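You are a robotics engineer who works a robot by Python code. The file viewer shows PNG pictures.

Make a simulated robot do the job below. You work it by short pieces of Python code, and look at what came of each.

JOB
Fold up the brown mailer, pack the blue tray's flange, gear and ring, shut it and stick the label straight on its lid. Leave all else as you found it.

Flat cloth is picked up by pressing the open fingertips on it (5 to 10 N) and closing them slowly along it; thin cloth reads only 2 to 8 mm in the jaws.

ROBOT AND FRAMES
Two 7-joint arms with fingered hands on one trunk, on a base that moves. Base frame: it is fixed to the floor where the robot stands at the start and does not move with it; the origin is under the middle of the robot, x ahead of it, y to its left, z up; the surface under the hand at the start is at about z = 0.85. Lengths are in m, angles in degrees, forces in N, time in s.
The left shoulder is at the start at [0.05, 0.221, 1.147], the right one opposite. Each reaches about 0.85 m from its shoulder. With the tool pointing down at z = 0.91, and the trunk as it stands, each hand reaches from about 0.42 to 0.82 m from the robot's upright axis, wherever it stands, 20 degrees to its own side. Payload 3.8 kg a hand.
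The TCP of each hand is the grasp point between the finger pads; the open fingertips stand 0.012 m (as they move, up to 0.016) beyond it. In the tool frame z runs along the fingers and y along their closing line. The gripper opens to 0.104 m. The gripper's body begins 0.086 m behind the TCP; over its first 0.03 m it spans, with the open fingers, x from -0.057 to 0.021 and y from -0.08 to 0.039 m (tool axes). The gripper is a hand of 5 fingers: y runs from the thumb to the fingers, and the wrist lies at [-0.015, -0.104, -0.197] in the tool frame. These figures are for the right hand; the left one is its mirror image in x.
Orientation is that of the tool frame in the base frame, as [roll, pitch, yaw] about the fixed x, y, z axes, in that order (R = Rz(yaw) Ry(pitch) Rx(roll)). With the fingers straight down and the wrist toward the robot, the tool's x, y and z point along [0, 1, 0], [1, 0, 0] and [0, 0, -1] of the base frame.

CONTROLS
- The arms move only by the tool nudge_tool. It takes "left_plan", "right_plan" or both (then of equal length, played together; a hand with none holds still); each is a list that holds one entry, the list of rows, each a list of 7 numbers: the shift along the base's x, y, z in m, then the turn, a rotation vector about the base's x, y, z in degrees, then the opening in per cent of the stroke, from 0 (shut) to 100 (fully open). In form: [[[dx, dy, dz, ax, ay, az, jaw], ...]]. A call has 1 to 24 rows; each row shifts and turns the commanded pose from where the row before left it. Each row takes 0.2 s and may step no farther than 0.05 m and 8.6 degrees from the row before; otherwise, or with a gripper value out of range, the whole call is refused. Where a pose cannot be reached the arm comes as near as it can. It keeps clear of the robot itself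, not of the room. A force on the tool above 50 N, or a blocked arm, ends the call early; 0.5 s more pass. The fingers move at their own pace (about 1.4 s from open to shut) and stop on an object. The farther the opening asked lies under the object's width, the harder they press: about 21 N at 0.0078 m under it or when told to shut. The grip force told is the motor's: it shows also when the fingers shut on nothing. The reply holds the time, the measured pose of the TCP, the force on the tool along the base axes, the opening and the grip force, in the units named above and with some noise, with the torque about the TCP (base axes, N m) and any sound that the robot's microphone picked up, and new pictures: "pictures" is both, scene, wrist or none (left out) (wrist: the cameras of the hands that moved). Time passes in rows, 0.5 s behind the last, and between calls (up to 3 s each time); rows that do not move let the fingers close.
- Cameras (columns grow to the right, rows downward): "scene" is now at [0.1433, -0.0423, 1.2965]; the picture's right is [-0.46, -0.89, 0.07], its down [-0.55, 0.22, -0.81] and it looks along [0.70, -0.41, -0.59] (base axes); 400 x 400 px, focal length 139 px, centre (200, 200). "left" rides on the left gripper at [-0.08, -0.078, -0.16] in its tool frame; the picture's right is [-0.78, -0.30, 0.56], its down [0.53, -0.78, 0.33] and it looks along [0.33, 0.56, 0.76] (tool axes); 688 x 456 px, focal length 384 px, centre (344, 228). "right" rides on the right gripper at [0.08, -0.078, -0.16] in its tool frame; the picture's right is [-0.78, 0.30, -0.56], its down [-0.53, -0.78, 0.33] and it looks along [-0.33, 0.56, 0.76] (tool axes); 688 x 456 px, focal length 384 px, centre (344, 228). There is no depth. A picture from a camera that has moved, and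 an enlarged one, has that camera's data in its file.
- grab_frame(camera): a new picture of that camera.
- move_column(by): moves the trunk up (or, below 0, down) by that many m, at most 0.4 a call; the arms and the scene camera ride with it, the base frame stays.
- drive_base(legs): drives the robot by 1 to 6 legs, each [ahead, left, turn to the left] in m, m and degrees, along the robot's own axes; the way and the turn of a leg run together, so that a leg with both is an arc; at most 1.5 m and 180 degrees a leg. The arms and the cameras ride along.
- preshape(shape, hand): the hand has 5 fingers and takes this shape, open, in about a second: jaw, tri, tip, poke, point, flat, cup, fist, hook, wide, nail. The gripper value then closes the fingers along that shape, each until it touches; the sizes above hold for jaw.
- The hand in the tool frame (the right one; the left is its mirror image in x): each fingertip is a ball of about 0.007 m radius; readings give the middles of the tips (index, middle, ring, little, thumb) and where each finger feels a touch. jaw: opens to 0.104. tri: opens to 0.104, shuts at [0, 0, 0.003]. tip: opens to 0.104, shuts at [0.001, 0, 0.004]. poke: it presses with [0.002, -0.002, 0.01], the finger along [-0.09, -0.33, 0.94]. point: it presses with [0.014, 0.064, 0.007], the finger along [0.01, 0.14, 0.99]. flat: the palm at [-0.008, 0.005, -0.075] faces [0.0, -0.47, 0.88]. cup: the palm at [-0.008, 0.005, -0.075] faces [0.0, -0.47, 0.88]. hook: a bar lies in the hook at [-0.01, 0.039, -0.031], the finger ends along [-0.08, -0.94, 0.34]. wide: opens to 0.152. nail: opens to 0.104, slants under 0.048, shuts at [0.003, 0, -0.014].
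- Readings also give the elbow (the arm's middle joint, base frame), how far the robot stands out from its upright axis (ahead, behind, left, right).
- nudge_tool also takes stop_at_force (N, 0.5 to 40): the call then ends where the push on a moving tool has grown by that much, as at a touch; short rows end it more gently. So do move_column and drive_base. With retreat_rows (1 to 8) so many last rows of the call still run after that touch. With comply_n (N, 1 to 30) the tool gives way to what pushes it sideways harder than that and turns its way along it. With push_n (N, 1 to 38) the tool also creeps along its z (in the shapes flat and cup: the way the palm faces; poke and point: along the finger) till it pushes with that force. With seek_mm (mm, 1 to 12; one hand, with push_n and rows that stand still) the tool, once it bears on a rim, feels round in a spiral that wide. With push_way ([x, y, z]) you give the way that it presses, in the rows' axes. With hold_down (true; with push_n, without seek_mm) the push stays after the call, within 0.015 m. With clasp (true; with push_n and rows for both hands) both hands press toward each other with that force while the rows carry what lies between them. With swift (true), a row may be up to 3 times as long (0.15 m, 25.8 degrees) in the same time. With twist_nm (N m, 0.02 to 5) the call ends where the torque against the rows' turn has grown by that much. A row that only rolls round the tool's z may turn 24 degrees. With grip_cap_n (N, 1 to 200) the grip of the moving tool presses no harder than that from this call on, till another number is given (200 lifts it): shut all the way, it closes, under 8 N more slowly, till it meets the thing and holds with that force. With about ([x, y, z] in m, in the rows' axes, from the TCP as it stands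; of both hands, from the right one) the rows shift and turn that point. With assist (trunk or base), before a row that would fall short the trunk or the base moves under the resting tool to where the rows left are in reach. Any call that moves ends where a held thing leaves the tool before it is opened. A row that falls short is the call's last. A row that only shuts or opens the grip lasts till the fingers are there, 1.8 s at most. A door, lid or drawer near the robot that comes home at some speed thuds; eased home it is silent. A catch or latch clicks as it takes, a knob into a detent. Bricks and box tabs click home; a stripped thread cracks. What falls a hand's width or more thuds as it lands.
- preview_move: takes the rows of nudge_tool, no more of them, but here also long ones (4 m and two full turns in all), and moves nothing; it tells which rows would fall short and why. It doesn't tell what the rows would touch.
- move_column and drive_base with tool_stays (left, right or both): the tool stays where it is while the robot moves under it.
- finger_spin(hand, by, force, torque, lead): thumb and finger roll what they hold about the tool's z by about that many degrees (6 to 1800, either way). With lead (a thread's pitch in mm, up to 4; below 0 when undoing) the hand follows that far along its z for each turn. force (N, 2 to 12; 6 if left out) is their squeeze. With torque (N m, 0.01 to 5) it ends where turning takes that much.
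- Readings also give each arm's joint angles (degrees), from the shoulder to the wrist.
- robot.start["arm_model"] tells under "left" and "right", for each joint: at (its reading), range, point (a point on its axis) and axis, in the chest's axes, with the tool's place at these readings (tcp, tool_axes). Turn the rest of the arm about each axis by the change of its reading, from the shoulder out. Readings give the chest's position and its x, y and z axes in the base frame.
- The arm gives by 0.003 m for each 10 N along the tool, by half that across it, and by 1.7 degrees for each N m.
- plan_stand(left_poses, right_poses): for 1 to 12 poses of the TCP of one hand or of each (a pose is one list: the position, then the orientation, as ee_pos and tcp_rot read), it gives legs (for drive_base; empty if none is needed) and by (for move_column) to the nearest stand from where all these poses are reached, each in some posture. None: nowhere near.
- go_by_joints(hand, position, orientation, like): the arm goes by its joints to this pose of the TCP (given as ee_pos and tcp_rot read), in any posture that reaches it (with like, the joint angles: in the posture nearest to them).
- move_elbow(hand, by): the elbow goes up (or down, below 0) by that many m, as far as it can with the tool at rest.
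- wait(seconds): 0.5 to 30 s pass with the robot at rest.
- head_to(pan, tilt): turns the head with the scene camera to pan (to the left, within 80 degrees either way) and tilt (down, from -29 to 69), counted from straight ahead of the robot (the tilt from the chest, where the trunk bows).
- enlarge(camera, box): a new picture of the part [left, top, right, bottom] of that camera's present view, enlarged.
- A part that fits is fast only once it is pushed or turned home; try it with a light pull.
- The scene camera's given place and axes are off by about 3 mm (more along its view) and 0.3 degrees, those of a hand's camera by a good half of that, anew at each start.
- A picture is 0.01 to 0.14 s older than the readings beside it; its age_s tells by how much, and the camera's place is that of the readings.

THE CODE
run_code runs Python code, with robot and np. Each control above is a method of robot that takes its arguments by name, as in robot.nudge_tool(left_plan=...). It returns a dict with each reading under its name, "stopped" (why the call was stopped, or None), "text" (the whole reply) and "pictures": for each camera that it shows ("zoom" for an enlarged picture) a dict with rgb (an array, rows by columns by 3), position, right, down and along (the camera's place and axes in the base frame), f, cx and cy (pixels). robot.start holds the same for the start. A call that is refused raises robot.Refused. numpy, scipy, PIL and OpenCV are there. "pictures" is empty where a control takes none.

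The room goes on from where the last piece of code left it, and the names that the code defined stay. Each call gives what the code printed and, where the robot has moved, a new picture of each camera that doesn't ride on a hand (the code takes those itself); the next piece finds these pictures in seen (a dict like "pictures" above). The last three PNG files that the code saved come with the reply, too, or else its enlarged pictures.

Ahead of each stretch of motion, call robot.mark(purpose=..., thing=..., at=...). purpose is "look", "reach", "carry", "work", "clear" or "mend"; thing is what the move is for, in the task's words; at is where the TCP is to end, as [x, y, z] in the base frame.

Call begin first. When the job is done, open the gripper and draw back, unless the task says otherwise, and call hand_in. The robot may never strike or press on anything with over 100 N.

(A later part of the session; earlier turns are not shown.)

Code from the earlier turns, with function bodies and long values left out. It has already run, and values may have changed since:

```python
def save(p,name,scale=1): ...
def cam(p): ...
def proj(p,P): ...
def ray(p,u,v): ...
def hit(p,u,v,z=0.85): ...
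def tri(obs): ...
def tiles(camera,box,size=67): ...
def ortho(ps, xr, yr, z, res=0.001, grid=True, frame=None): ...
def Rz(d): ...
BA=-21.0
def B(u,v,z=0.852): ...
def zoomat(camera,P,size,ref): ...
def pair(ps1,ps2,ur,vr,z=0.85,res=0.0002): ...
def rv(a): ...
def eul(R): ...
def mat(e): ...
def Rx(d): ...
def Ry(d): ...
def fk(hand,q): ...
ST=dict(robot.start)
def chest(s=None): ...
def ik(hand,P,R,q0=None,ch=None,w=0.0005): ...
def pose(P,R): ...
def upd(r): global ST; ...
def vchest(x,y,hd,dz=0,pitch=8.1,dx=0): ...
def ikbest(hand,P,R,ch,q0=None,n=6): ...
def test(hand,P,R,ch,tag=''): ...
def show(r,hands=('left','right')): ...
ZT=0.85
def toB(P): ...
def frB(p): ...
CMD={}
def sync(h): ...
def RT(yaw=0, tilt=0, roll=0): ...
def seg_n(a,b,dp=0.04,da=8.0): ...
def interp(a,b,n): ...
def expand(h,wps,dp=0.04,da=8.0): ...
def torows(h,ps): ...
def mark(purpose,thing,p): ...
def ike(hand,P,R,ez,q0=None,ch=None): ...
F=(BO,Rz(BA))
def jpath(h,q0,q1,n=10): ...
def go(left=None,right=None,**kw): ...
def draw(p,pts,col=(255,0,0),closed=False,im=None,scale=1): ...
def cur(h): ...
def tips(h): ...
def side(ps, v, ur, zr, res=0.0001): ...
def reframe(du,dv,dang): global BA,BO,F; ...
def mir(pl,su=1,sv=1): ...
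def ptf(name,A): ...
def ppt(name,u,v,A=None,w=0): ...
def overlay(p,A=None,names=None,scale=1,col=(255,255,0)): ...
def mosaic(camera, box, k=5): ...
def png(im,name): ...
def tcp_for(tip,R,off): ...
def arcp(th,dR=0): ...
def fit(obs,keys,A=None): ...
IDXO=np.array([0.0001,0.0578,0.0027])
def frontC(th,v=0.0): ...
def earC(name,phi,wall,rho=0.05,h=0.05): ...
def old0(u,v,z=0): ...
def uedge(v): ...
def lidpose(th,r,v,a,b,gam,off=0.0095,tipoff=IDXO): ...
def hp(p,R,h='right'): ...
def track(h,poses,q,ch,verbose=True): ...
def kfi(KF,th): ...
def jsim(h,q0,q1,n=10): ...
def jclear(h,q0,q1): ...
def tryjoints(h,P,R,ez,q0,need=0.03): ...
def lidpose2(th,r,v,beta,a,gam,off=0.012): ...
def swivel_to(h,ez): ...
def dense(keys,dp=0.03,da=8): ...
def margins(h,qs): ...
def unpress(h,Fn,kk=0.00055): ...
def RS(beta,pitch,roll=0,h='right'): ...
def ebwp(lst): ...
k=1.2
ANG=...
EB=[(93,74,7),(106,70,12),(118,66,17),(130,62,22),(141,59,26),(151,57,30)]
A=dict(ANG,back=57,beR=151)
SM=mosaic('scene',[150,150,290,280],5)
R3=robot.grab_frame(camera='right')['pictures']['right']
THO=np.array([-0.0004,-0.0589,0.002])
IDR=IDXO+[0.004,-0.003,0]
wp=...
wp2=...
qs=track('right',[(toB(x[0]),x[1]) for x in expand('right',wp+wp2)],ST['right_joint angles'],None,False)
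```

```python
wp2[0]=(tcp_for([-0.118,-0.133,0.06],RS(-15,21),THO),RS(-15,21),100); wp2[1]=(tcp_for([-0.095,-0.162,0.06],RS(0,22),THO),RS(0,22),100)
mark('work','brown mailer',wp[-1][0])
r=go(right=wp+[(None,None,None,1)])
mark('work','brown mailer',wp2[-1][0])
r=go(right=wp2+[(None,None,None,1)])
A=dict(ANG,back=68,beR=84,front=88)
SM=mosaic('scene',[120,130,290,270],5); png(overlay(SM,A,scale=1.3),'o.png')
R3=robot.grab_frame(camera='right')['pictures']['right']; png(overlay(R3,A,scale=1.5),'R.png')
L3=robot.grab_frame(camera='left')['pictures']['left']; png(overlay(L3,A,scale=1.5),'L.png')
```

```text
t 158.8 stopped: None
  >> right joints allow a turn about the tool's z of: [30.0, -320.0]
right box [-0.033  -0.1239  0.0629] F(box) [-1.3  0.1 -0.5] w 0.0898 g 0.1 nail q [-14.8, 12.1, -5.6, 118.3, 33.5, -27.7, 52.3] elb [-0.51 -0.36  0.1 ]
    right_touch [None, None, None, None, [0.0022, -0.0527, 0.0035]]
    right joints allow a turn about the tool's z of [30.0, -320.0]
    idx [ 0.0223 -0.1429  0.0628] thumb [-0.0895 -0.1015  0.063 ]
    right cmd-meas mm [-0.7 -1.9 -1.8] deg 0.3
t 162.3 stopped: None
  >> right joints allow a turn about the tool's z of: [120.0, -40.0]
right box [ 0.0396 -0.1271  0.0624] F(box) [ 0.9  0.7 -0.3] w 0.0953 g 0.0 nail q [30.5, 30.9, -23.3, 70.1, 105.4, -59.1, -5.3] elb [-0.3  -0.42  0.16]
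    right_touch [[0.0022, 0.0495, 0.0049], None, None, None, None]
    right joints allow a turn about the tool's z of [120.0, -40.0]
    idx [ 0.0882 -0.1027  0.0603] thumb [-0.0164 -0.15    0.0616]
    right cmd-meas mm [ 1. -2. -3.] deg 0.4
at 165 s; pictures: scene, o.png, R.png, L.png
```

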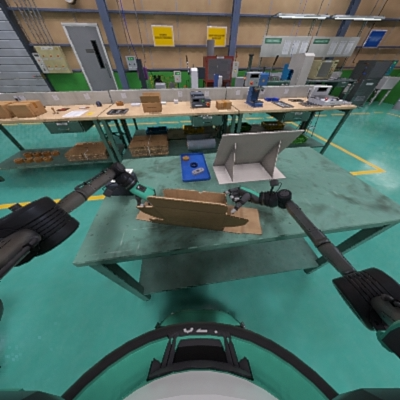

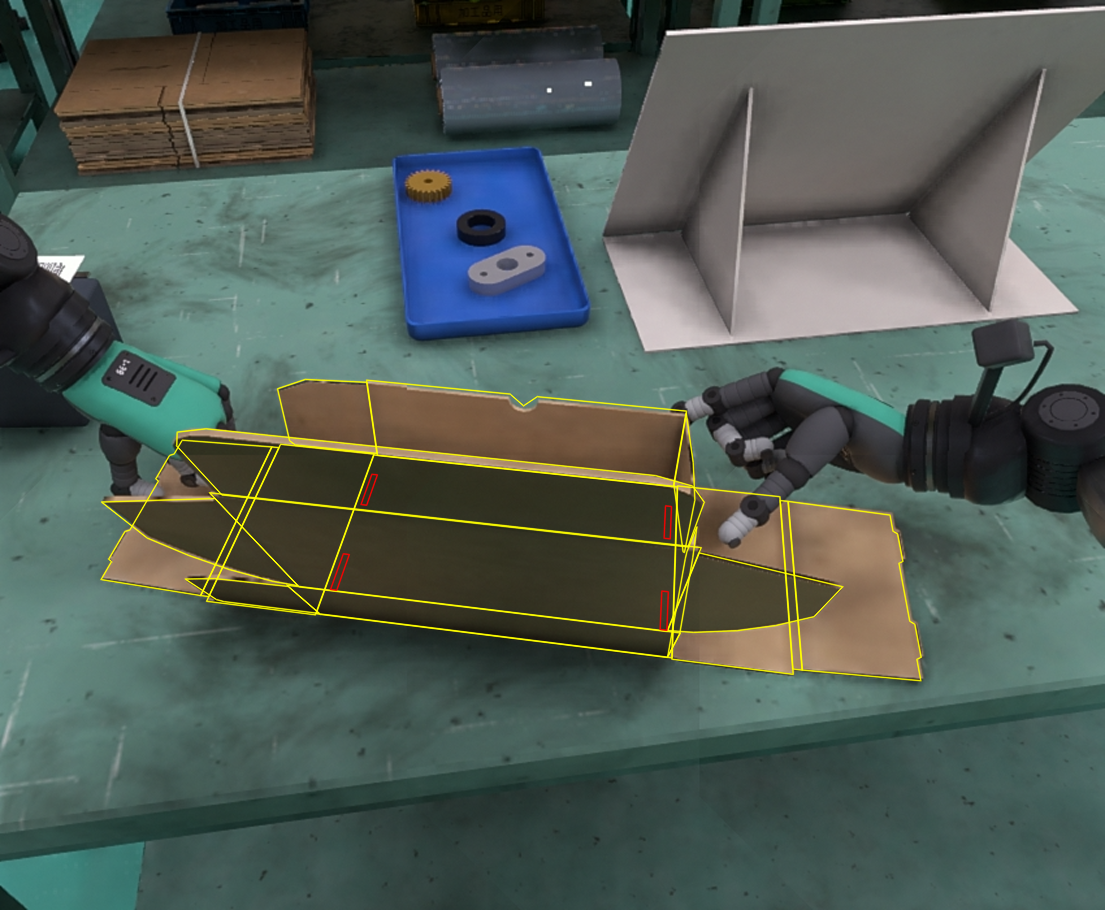

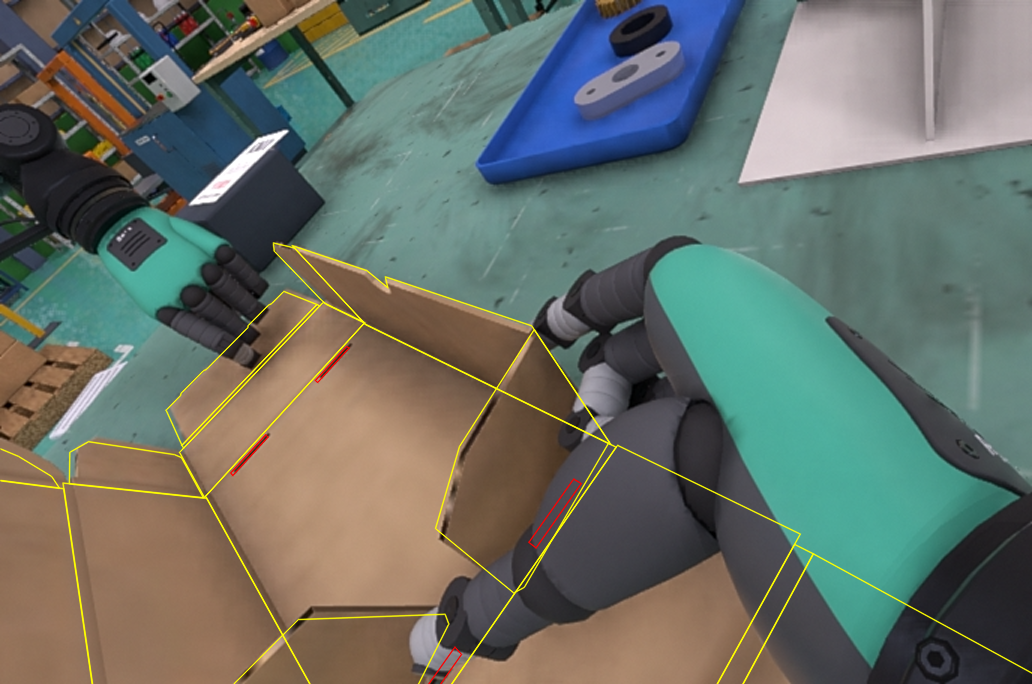

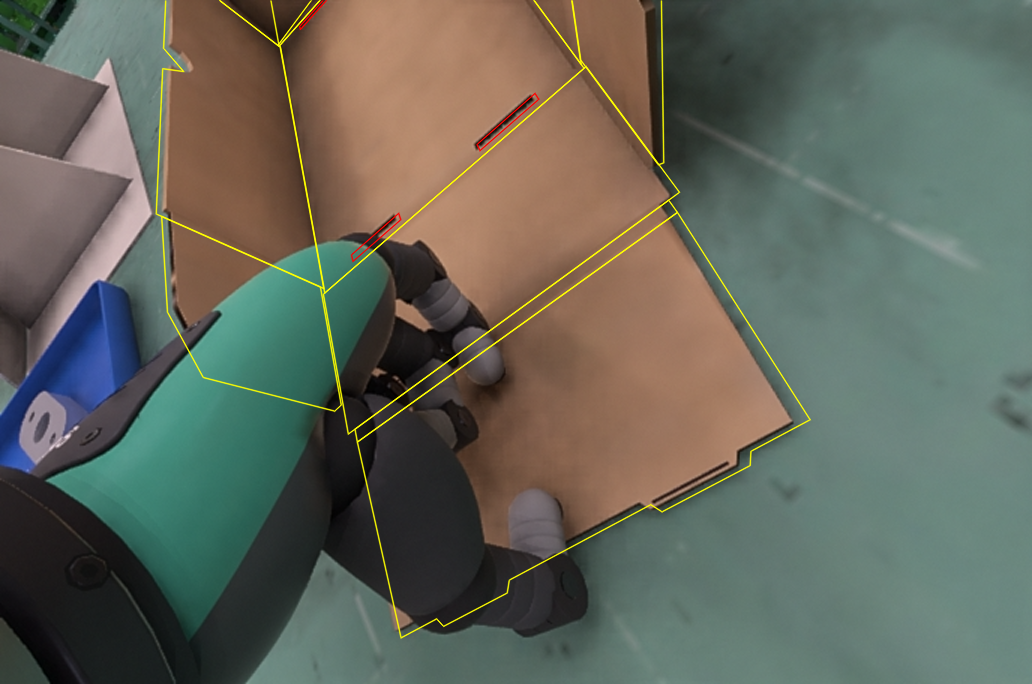

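```python
ANG.update(back=68,beR=85,front=77,feR=83)
THN=np.array([0.0011,-0.0305,-0.0134])
Rs=RT(115,-5)
sync('right'); Rc=CMD['right'][1]
wp=[(cur('right')+[0.022,-0.008,0.0],Rc,100),(cur('right')+[0.02,-0.07,0.015],None,80),(tcp_for([0.0,-0.296,0.04],Rs,THN),Rs,44)]
qs=track('right',[(toB(x[0]),x[1]) for x in expand('right',wp)],ST['right_joint angles'],None,False); print(margins('right',qs),np.round(qs[-1]))
print(min(hp(toB(x[0]),x[1])[:,2].min() for x in expand('right',wp)))
mark('reach','brown mailer',wp[-1][0])
unpress('left',28)
r=go(right=wp,left=[(None,None,44,2),([0.005,0.235,0.03],None,44,3)])
x,y,hd=ST['robot x, y, heading']; tgt=frB([-0.44,-0.005,0]); d=Rz(hd).T@(tgt-np.array([x,y,0])); print(toB([x,y,ZT]),d,BA-hd)
r=robot.drive_base(legs=[[float(d[0]),float(d[1]),0.0],[0,0,float(BA-hd)]],tool_stays='both'); show(r); print(r['robot x, y, heading'],toB(r['chest position']))
sync('left'); sync('right')
```

```text
[100.  52. 113.  44.  55.  18.  79.] [ 43.  41. -34.  70.  93. -96. -93.]
0.022174662981078844
t 169.7 stopped: None
  >> left joints allow a turn about the tool's z of: [20.0, -230.0]
  >> right joints allow a turn about the tool's z of: [180.0, -90.0]
left box [0.003  0.2355 0.0328] F(box) [-0.5 -0.4 -1. ] w 0.0461 g 0.1 nail q [67.4, 33.1, -62.1, 45.2, 102.3, -85.8, -94.4] elb [-0.31  0.31  0.28]
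    left joints allow a turn about the tool's z of [20.0, -230.0]
    idx [0.0015 0.205  0.0461] thumb [0.0028 0.2662 0.0485]
right box [-0.0105 -0.2674  0.0292] F(box) [ 0.8 -0.7  0.1] w 0.0462 g 0.1 nail q [43.7, 41.7, -34.5, 70.8, 93.5, -96.0, -92.7] elb [-0.27 -0.45  0.22]
    right joints allow a turn about the tool's z of [180.0, -90.0]
    idx [-0.0235 -0.241   0.0455] thumb [ 0.0018 -0.297   0.0406]
    left cmd-meas mm [ 2.  -0.5 -2.8] deg 0.6
    right cmd-meas mm [-1.8  0.4  0.1] deg 0.4
[-0.51362112 -0.08500059  0.        ] [0.08458593 0.06830363 0.85      ] -8.456888332037408
t 174.7 stopped: stopped in leg 1: the robot was blocked (the scanner: something stands in the base's way); the commanded pose is now the measured one
  >> stops so far: 1
  >> stopped in leg 1: the robot was blocked (the scanner: something stands in the base's way); the commanded pose is now the measured one
left box [0.0032 0.2357 0.0331] F(box) [-0.8 -0.4  0.5] w 0.046 g 0.0 nail q [59.0, 45.6, -63.3, 78.6, 102.5, -76.0, -76.6] elb [-0.3   0.42  0.27]
    idx [0.0017 0.2052 0.0464] thumb [0.003  0.2665 0.0488]
right box [-0.011  -0.2671  0.0294] F(box) [-0.6 -0.1  0. ] w 0.0462 g 0.0 nail q [27.6, 56.7, -26.3, 85.7, 101.5, -93.9, -94.8] elb [-0.27 -0.45  0.24]
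    idx [-0.024  -0.2407  0.0458] thumb [ 0.0013 -0.2967  0.0407]
[0.1065, 0.0377, -20.9] [-0.46275036 -0.01768132  0.3835    ]
at 175 s; pictures: scene
```

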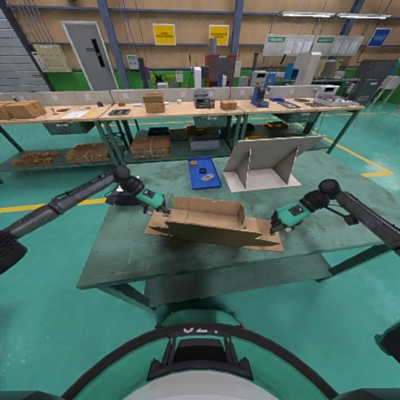

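```python
RLh=RT(-107)
q,e,a,pts=ik('left',frB([0.01,0.068,0.0]),RLh); print(q.round(0),e,toB(pts[3]).round(3),toB(pts[5]).round(3))
mark('reach','brown mailer',[0.01,0.068,-0.003])
r=go(left=[([0.01,0.068,0.01],RLh,44)],right=[(tcp_for([0.0,-0.296,0.02],Rs,THN),Rs,44,4)])
r=go(left=[([0.01,0.068,-0.008],None,44,8)],stop_at_force=5,quiet=True)
r=go(left=[(None,None,None,4)],push_n=22,hold_down=True)
R3=robot.grab_frame(camera='right')['pictures']['right']; png(overlay(R3,ANG,scale=1.5),'R.png')
o=ortho([R3],(-0.1,0.1),(-0.33,-0.1),0.8515,res=0.00025,frame=F,grid=0.02); png(o,'o.png')
L3=robot.grab_frame(camera='left')['pictures']['left']; png(overlay(L3,ANG,scale=1.5),'L.png')
```

```text
[ 62.  22. -71.  69.  97. -75. -79.] 6.810745510018305e-07 [-0.228  0.327  0.241] [0.055 0.163 0.197]
t 176.2 stopped: None
  >> left joints allow a turn about the tool's z of: [100.0, -170.0]
  >> right joints allow a turn about the tool's z of: [70.0, -100.0]
  >> stops so far: 1
left box [0.0093 0.0702 0.0098] F(box) [ 0.8 -0.4  0.5] w 0.046 g 0.1 nail q [62.2, 22.8, -70.0, 70.1, 96.9, -76.6, -77.9] elb [-0.23  0.33  0.24]
    left joints allow a turn about the tool's z of [100.0, -170.0]
    idx [-0.0006  0.0415  0.0233] thumb [0.0178 0.0999 0.0253]
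right box [-0.0124 -0.2676  0.0093] F(box) [-0.5  0.2  0.4] w 0.0462 g 0.0 nail q [26.6, 55.6, -27.0, 84.1, 100.3, -92.5, -96.7] elb [-0.26 -0.45  0.23]
    right joints allow a turn about the tool's z of [70.0, -100.0]
    idx [-0.0255 -0.2412  0.0256] thumb [-2.000e-04 -2.973e-01  2.070e-02]
    left cmd-meas mm [ 0.7 -2.2  0.2] deg 0.4
    right cmd-meas mm [0.1 0.7 0. ] deg 0.4
t 179.6 stopped: None
  >> left joints allow a turn about the tool's z of: [70.0, -180.0]
  >> stops so far: 1
left box [ 0.0099  0.0688 -0.0028] F(box) [-1.5  5.1 23. ] w 0.0457 g 0.0 nail q [61.0, 21.7, -69.9, 68.0, 95.9, -75.5, -79.6] elb [-0.23  0.33  0.24]
    left_mean force [0.88, 3.53, 17.2]
    left_still pressing with 22
    left_touch [[-0.0051, 0.0267, -0.0066], None, None, None, [0.002, -0.0256, -0.0061]]
    left joints allow a turn about the tool's z of [70.0, -180.0]
    idx [-0.0004  0.0402  0.0126] thumb [0.0174 0.0978 0.0125]
    left cmd-meas mm [0. 0. 0.] deg 0.0
at 180 s; pictures: scene, R.png, o.png, L.png
```

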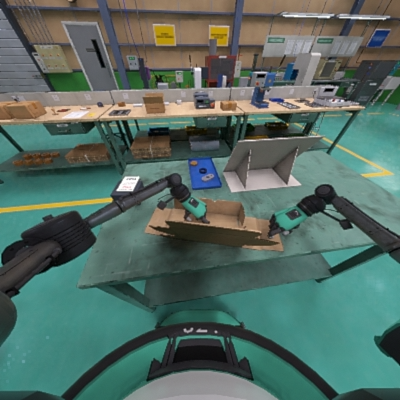

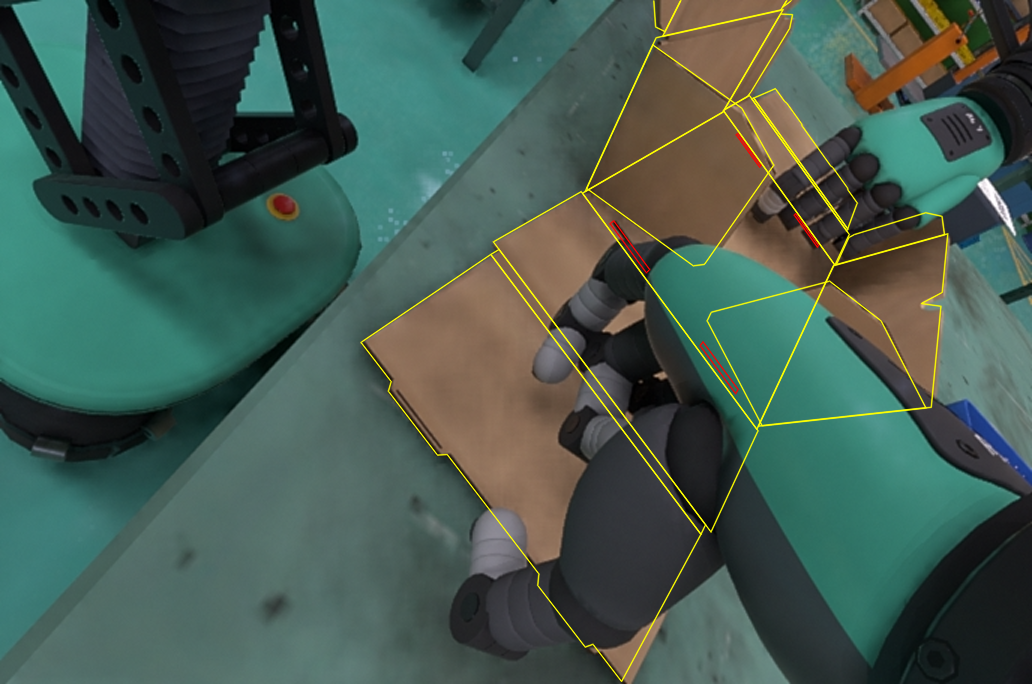

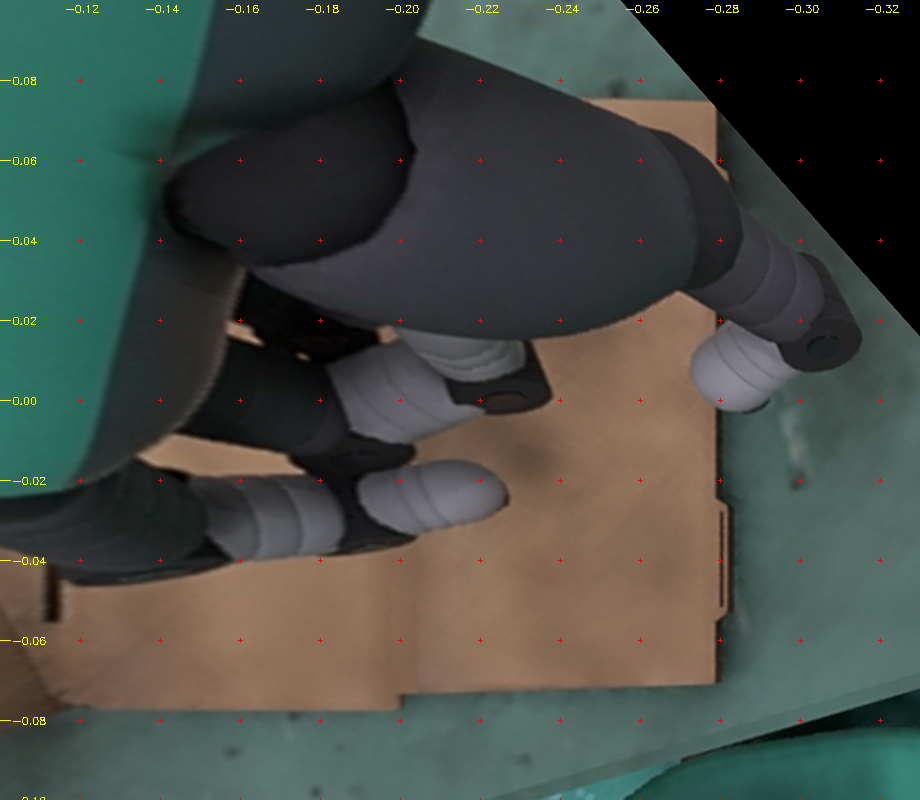

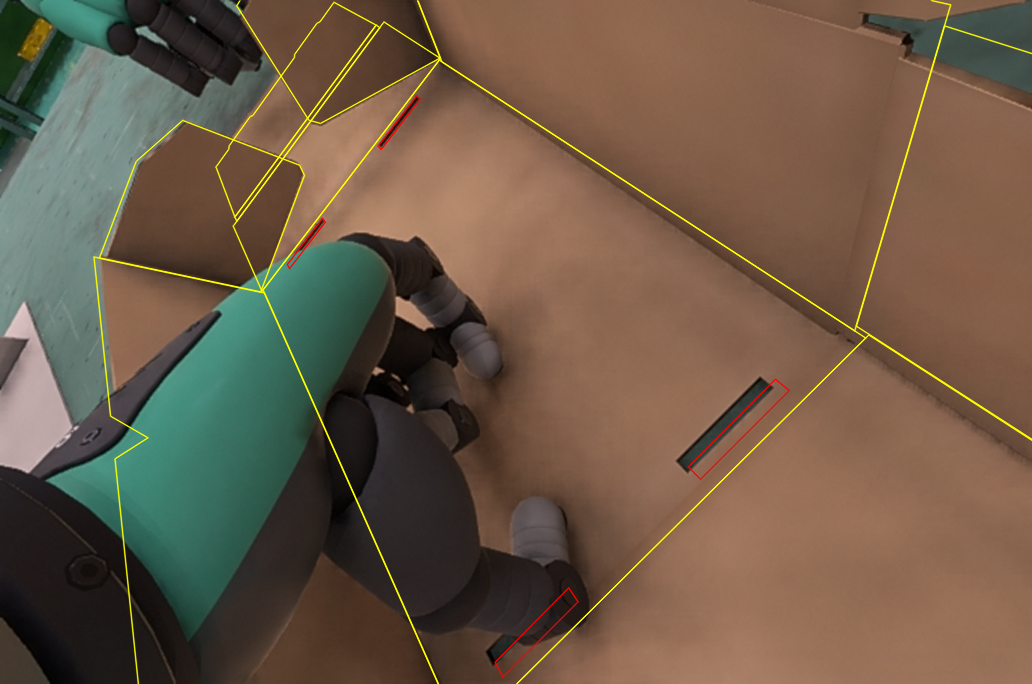

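```python
mark('work','brown mailer',tcp_for([0.0,-0.28,0.009],Rs,THN))
r=go(right=[(tcp_for([0.0,-0.292,0.006],Rs,THN),Rs,44,7)],stop_at_force=3)
p=cur('right'); tv=tips('right')[4][1]
r=go(right=[(None,None,None,1),(p+[0,-0.2775-tv,0],None,None,10),(None,None,None,2)],push_n=4); show(r,['left']); print(r['right_fingertips'][4])
R3=robot.grab_frame(camera='right')['pictures']['right']
a=zoomat('right',frB([0.0,-0.28,0.003]),130,R3); png(overlay(a,ANG,scale=1.5),'z1.png')
```

```text
t 182.6 stopped: stopped in row 7 (right hand): the force on the tool changed by as much as was asked; the commanded pose now lies on the row's line, as far along as the tool got
  >> right joints allow a turn about the tool's z of: [190.0, -100.0]
  >> stops so far: 1
  >> stopped in row 7 (right hand): the force on the tool changed by as much as was asked; the commanded pose now lies on the row's line, as far along as the tool got
right box [-0.0135 -0.2629 -0.0057] F(box) [-0.1  0.3  1.7] w 0.0456 g 0.1 nail q [26.7, 54.0, -28.0, 82.4, 98.9, -91.7, -97.8] elb [-0.26 -0.44  0.23]
    right_touch [None, None, None, None, [-0.0022, -0.0321, -0.0067]]
    right joints allow a turn about the tool's z of [190.0, -100.0]
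    idx [-0.0265 -0.2365  0.0105] thumb [-0.0005 -0.2907  0.0071]
    right cmd-meas mm [0. 0. 0.] deg 0.0
t 185.6 stopped: None
  >> right joints allow a turn about the tool's z of: [180.0, -100.0]
  >> stops so far: 1
right box [-0.0119 -0.2557 -0.0038] F(box) [  2.5 -13.3   4.3] w 0.0468 g 0.2 nail q [27.0, 53.3, -28.2, 83.2, 98.2, -91.1, -96.3] elb [-0.26 -0.44  0.22]
    right_mean force [-4.54, -11.19, 3.74]
    right_touch [None, None, None, None, [0.0002, -0.0272, -0.0078]]
    right joints allow a turn about the tool's z of [180.0, -100.0]
    idx [-0.0248 -0.2291  0.0124] thumb [-0.0009 -0.2868  0.0071]
    right cmd-meas mm [0. 0. 0.] deg 0.0
t 185.6 stopped: None
  >> right joints allow a turn about the tool's z of: [180.0, -100.0]
  >> stops so far: 1
left box [ 0.0097  0.0682 -0.0024] F(box) [-2.7  6.3 22.2] w 0.0454 g 0.0 nail q [61.0, 21.7, -69.8, 67.8, 96.2, -75.6, -79.7] elb [-0.23  0.33  0.24]
    left_mean force [0.64, 7.12, 22.23]
    left_still pressing with 22
    left_touch [[-0.0052, 0.0254, -0.0069], None, None, None, [0.0014, -0.0258, -0.0057]]
    idx [0.0003 0.0412 0.0119] thumb [0.0175 0.0984 0.0129]
[0.0029, -0.0319, -0.0135]
at 186 s; pictures: scene, z1.png
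```

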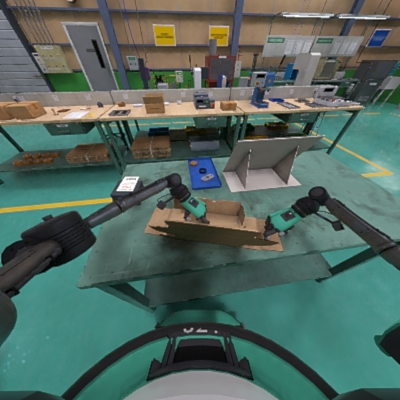

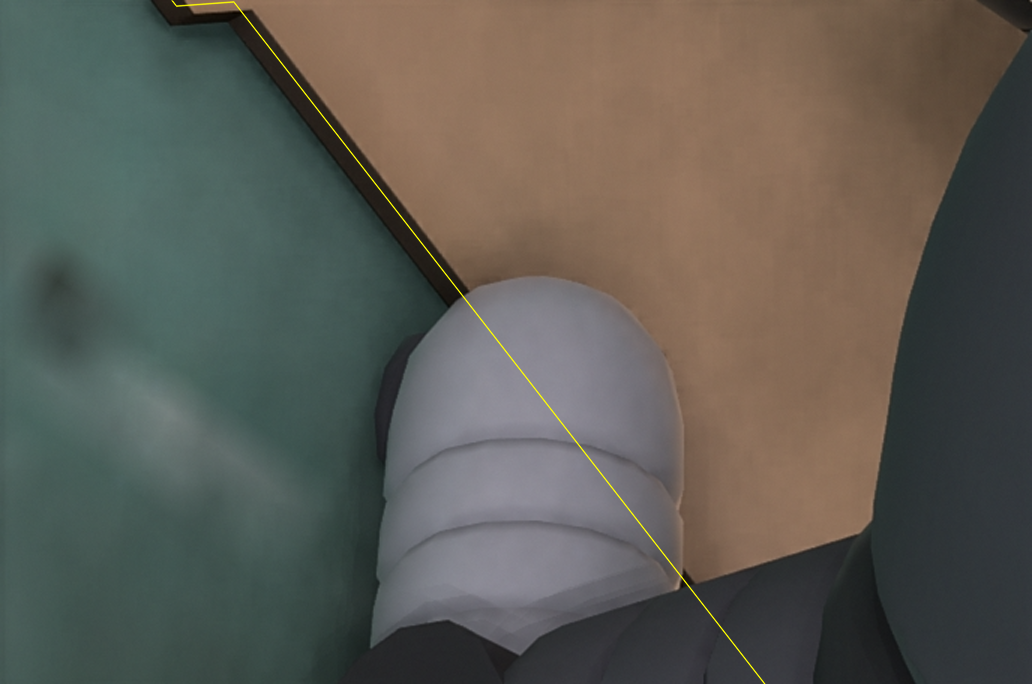

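```python
NT=np.array([0.0,-0.026,-0.0075])
R0s=CMD['right'][1].copy(); n0=cur('right')+Rz(BA).T@R0s@NT; print(n0)
def sidearc(th,dR=0,rot=0,sv=-1):
    t=np.radians(th); R_=0.0775
    n=n0+np.array([0,sv*((R_+dR)*np.cos(t)-R_),(R_+dR)*np.sin(t)])
    Rr=Rz(BA)@Rx(sv*rot)@Rz(BA).T@R0s
    return (tcp_for(n,Rr,NT),Rr,44)
print((Rz(BA).T@sidearc(40,0,20)[1]).round(2))
wp=[sidearc(t,d,ro) for t,d,ro in((3,0.0005,1),(7,0.0012,3),(13,0.002,6),(20,0.0025,10))]
mark('work','brown mailer',wp[-1][0])
r=go(right=wp+[(None,None,None,1)]); print(r['right_fingertips'][4])
R3=robot.grab_frame(camera='right')['pictures']['right']; png(overlay(R3,dict(ANG,rollR=10,inR=10),scale=1.5),'R.png')
```

```text
[-0.00095013 -0.27978405  0.00159064]
[[-0.91 -0.41 -0.04]
 [-0.39  0.88 -0.27]
 [ 0.14 -0.24 -0.96]]
t 186.9 stopped: None
  >> right joints allow a turn about the tool's z of: [170.0, -110.0]
  >> stops so far: 1
right box [-0.0115 -0.2538  0.0194] F(box) [  0.6 -10.1   2.5] w 0.0451 g 0.0 nail q [31.2, 54.4, -31.2, 89.5, 91.8, -93.9, -85.9] elb [-0.25 -0.44  0.23]
    right_touch [None, None, None, None, [-0.0004, -0.0256, -0.0104]]
    right joints allow a turn about the tool's z of [170.0, -110.0]
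    idx [-0.0244 -0.2249  0.0309] thumb [ 2.000e-04 -2.801e-01  3.710e-02]
    right cmd-meas mm [-0.4 -0.8  0.1] deg 0.3
[0.0014, -0.03, -0.0154]
at 187 s; pictures: scene, R.png
```

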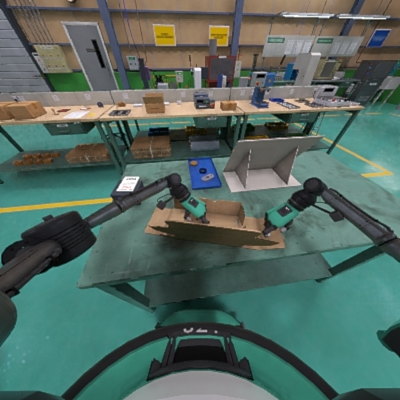

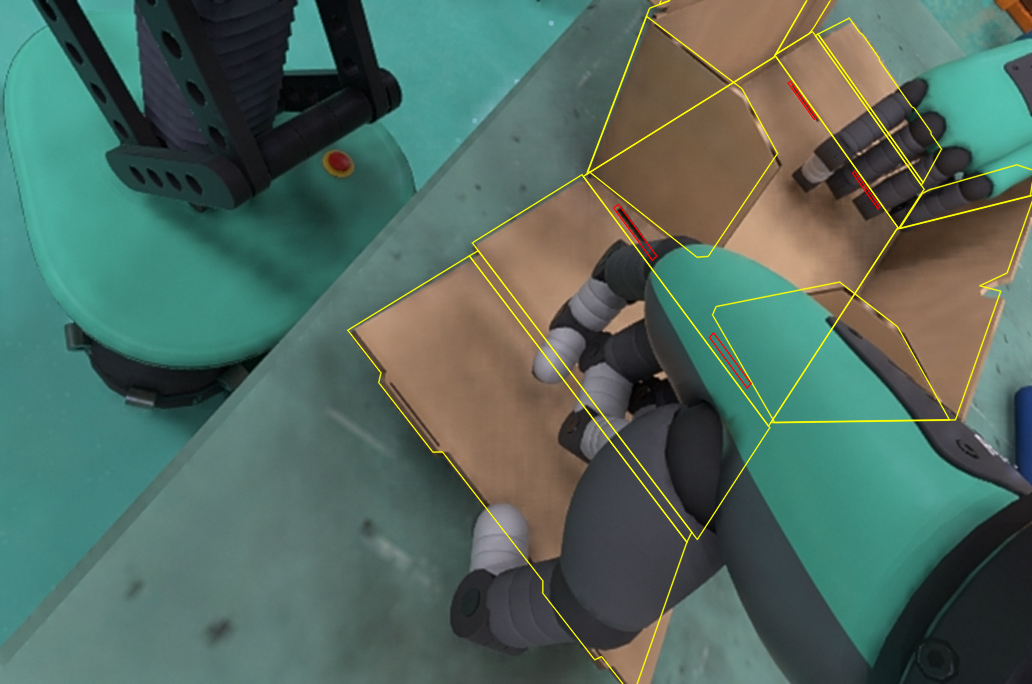

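```python
wp=[sidearc(t,d,ro) for t,d,ro in((28,0.003,13),(36,0.003,15),(44,0.003,16),(52,0.003,17),(60,0.003,17),(68,0.0025,17),(76,0.002,17),(84,0.0015,17),(92,0.001,17))]
print([hp(w[0],w[1])[2].round(3).tolist() for w in wp[-3:]])
mark('work','brown mailer',wp[-1][0])
r=go(right=wp+[(None,None,None,1)]); print(r['right_fingertips'][4])
R3=robot.grab_frame(camera='right')['pictures']['right']; png(overlay(R3,dict(ANG,rollR=46,inR=46),scale=1.5),'R.png')
```

```text
[[-0.033, -0.142, 0.095], [-0.033, -0.131, 0.097], [-0.033, -0.12, 0.096]]
t 189.4 stopped: None
  >> right joints allow a turn about the tool's z of: [140.0, -120.0]
  >> stops so far: 1
right box [-0.0143 -0.1715  0.0671] F(box) [ 0.  -1.5  1.9] w 0.046 g 0.1 nail q [41.5, 45.4, -37.3, 96.3, 84.7, -100.3, -67.6] elb [-0.21 -0.4   0.22]
    right_touch [None, None, None, None, [-0.0025, -0.0252, -0.0075]]
    right joints allow a turn about the tool's z of [140.0, -120.0]
    idx [-0.0275 -0.1416  0.0751] thumb [-0.0008 -0.1958  0.0879]
    right cmd-meas mm [ 2.4 -6.5  0.7] deg 0.7
[0.0002, -0.031, -0.0155]
at 189 s; pictures: scene, R.png
```

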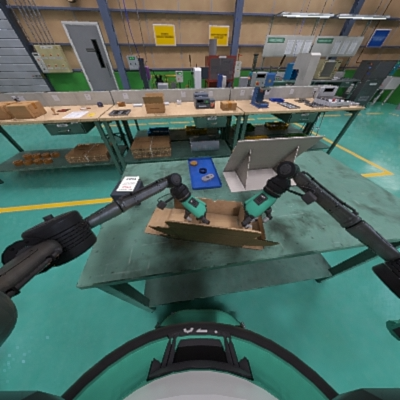

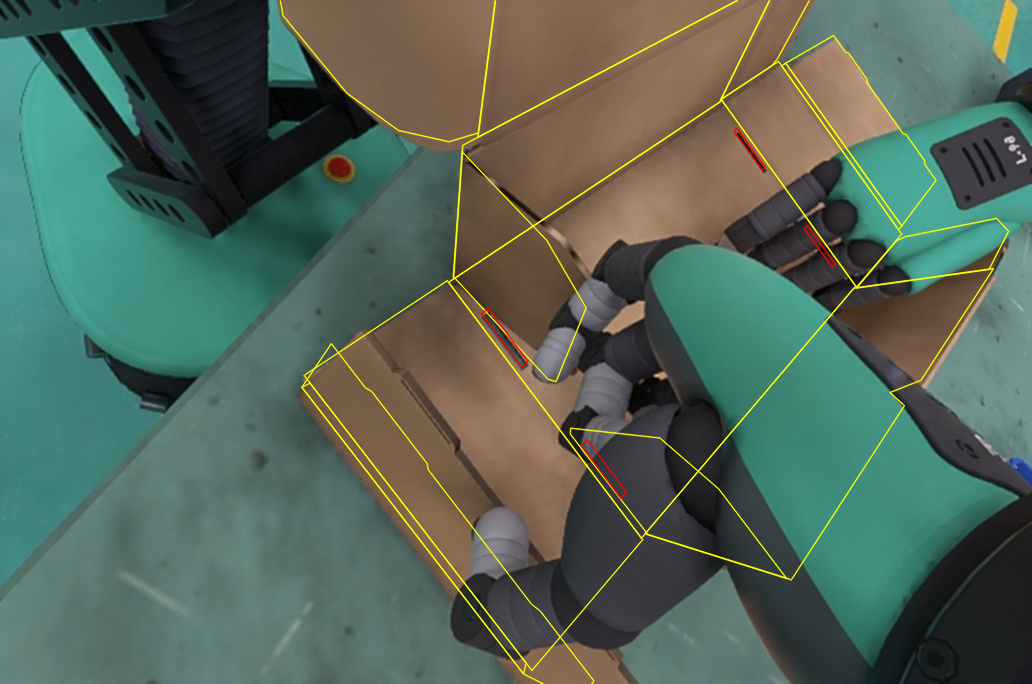

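```python
sync('right')
Rj=RT(92,0)
wp=[sidearc(80,0.004,15),sidearc(66,0.009,12),sidearc(54,0.018,8),([-0.012,-0.305,0.085],Rj,60)]
mark('clear','brown mailer',wp[-1][0])
r=go(right=wp,quiet=True)
r=robot.preshape(shape='jaw',hand='right'); show(r,['right']); CMD['right'][2]=100
R3=robot.grab_frame(camera='right')['pictures']['right']; png(overlay(R3,dict(ANG,rollR=21,inR=21),scale=1.5),'R.png')
SM=mosaic('scene',[130,160,330,270],5); png(overlay(SM,dict(ANG,rollR=21,inR=21),scale=1.3),'o.png')
```

```text
t 192.1 stopped: None
  >> stops so far: 1
right box [-0.0118 -0.3036  0.0856] F(box) [ 0.7  0.  -0.6] w 0.0949 g 0.1 jaw q [12.6, 71.8, -12.1, 98.7, 107.2, -79.1, -74.6] elb [-0.31 -0.5   0.29]
    idx [-0.0193 -0.2446  0.082 ] thumb [-0.0105 -0.3613  0.0834]
at 192 s; pictures: scene, R.png, o.png
```

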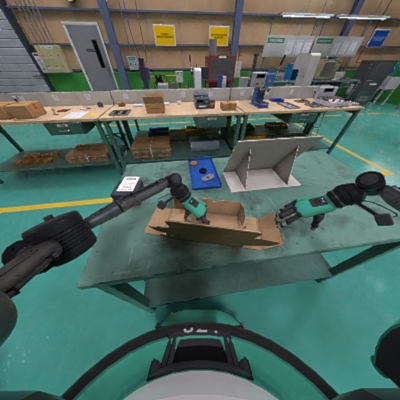

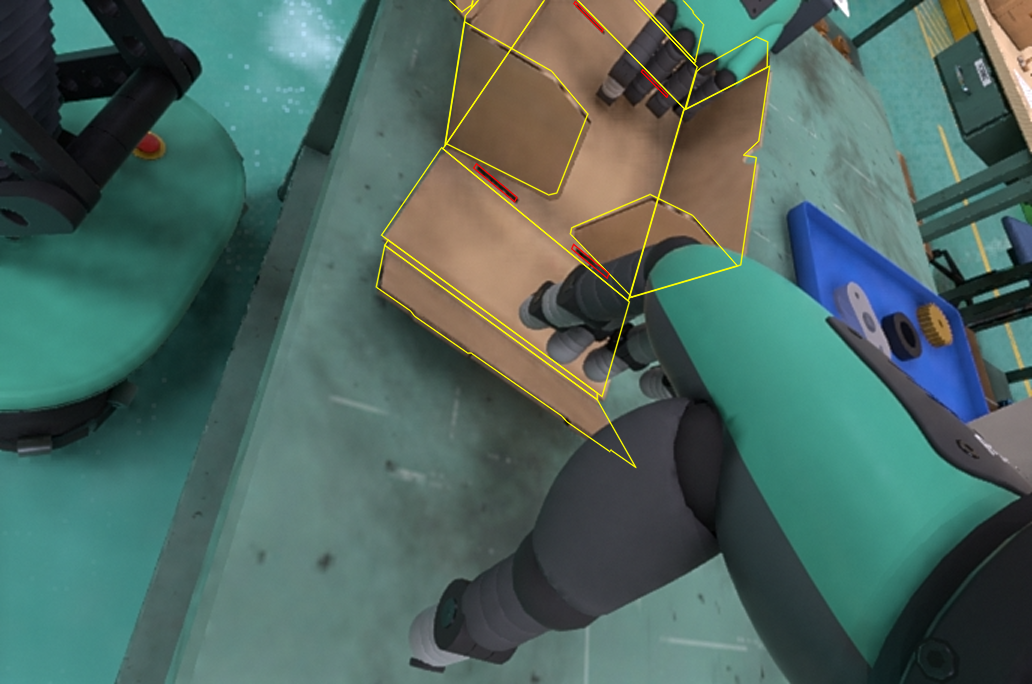

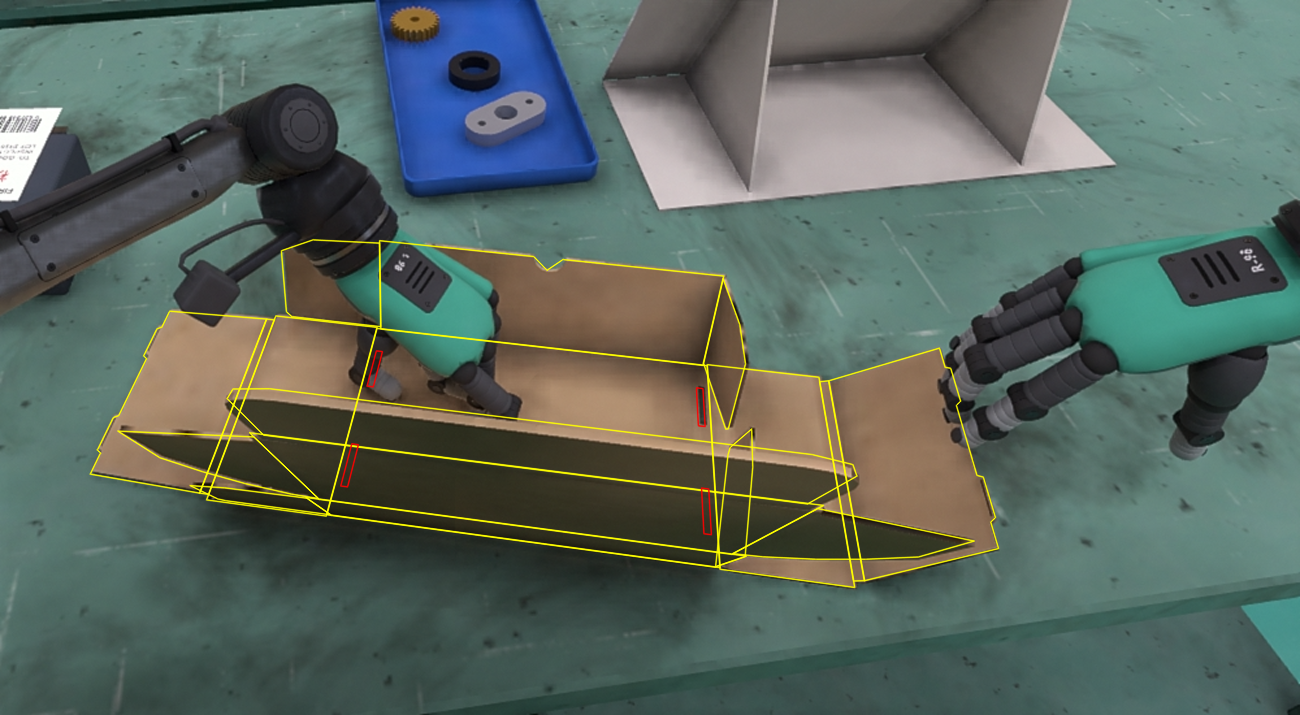

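```python
def jawtip(g,h='right'): return np.array([-0.003 if h=='right' else 0.003,0.007+0.052*g/100,0.0035])
def sidepose(al,ps,tilt,g,sd='R',s=0.058,gap=0.0,u=-0.009,yaw=91):
    sv=-1 if sd=='R' else 1; h='right' if sd=='R' else 'left'
    A=dict(ANG); A['out'+sd]=al; A['roll'+sd]=ps/2; A['in'+sd]=ps/2
    R=RT(-sv*yaw,tilt); Rb=Rz(BA).T@R
    ball=ppt('in'+sd,u,sv*(0.205+s),A,w=-0.0095-gap)
    E=ppt('in'+sd,u,sv*0.281,A,w=-0.001); alt=E-(0.009+gap)*Rb[:,1]+0.018*Rb[:,2]
    wgt=np.clip((al+ps-(90-tilt)+10)/20,0,1); tip=alt*(1-wgt)+ball*wgt
    return (tcp_for(tip,R,jawtip(g,h)),R,g)
SK=[(0,43,-8,100),(10,48,-10,100),(22,52,-14,100),(36,55,-18,100),(50,57,-20,100),(64,59,-22,95),(77,62,-24,88),(87,68,-25,80),(90,80,-25,74),(90,92,-25,70)]
sync('right')
w0=sidepose(*SK[0],gap=0.008)
wp=[(w0[0]+[0,-0.003,0.035],w0[1],100),w0]+[sidepose(*s) for s in SK[1:]]
for w in wp: Rb=Rz(BA).T@w[1]; print((w[0]+Rb@jawtip(w[2])).round(3),(w[0]+Rb@(jawtip(w[2])*[1,-1,1])).round(3))
qs=track('right',[(toB(x[0]),x[1]) for x in expand('right',wp)],ST['right_joint angles'],None,False); print(margins('right',qs),np.round(qs[::2]))
```

```text
[-0.009 -0.278  0.07 ] [-0.007 -0.395  0.053]
[-0.009 -0.275  0.035] [-0.007 -0.392  0.018]
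[-0.009 -0.25   0.063] [-0.007 -0.366  0.043]
[-0.009 -0.224  0.088] [-0.007 -0.338  0.06 ]
[-0.009 -0.189  0.109] [-0.007 -0.302  0.072]
[-0.009 -0.157  0.122] [-0.007 -0.268  0.082]
[-0.009 -0.131  0.131] [-0.007 -0.236  0.089]
[-0.009 -0.099  0.128] [-0.007 -0.196  0.086]
[-0.009 -0.073  0.118] [-0.007 -0.162  0.077]
[-0.009 -0.062  0.104] [-0.008 -0.144  0.065]
[-0.009 -0.058  0.091] [-0.008 -0.137  0.054]
[ 73.  72. 125.  41.  46.  34.  83.] [[  9.  71.  -9.  94. 111. -80. -81.]
 [  8.  66. -11.  86. 112. -80. -89.]
 [  8.  66.  -8.  93. 117. -79. -82.]
 [ 12.  62. -10.  99. 117. -75. -75.]
 [ 17.  56. -16. 103. 113. -71. -70.]
 [ 19.  50. -21. 102. 108. -67. -68.]]
at 192 s; pictures: none, as the robot has not moved
```

```python
mark('work','brown mailer',wp[-1][0])
r=go(right=wp[:8]+[(None,None,None,1)]); show(r,['left'])
A=dict(ANG,outR=77,rollR=31,inR=31)
R3=robot.grab_frame(camera='right')['pictures']['right']; png(overlay(R3,A,scale=1.5),'R.png')
L3=robot.grab_frame(camera='left')['pictures']['left']; png(overlay(L3,A,scale=1.5),'L.png')
SM=mosaic('scene',[170,160,300,260],6); png(overlay(SM,A,scale=1.5),'o.png')
```

```text
t 194.9 stopped: None
  >> right joints allow a turn about the tool's z of: [50.0, -130.0]
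  >> stops so far: 1
right box [-0.0092 -0.1512  0.1096] F(box) [ 0.2  0.5 -0.2] w 0.0944 g 9.7 jaw q [17.1, 55.6, -15.3, 102.3, 113.4, -71.4, -70.1] elb [-0.29 -0.45  0.22]
    right joints allow a turn about the tool's z of [50.0, -130.0]
    idx [-0.0169 -0.1017  0.1261] thumb [-0.008  -0.1951  0.0862]
    right cmd-meas mm [-2.   2.4  0.6] deg 0.4
t 194.9 stopped: None
  >> right joints allow a turn about the tool's z of: [50.0, -130.0]
  >> stops so far: 1
left box [ 0.0107  0.0685 -0.0038] F(box) [-1.4  3.8 21.3] w 0.0463 g 0.1 nail q [61.0, 21.5, -69.8, 67.7, 96.3, -75.6, -79.8] elb [-0.23  0.32  0.24]
    left_still pressing with 22
    left_touch [[-0.0039, 0.0277, -0.0063], None, None, None, [0.0031, -0.0255, -0.0058]]
    idx [0.001  0.04   0.0099] thumb [0.0184 0.0987 0.0107]
at 195 s; pictures: scene, R.png, L.png, o.png
```

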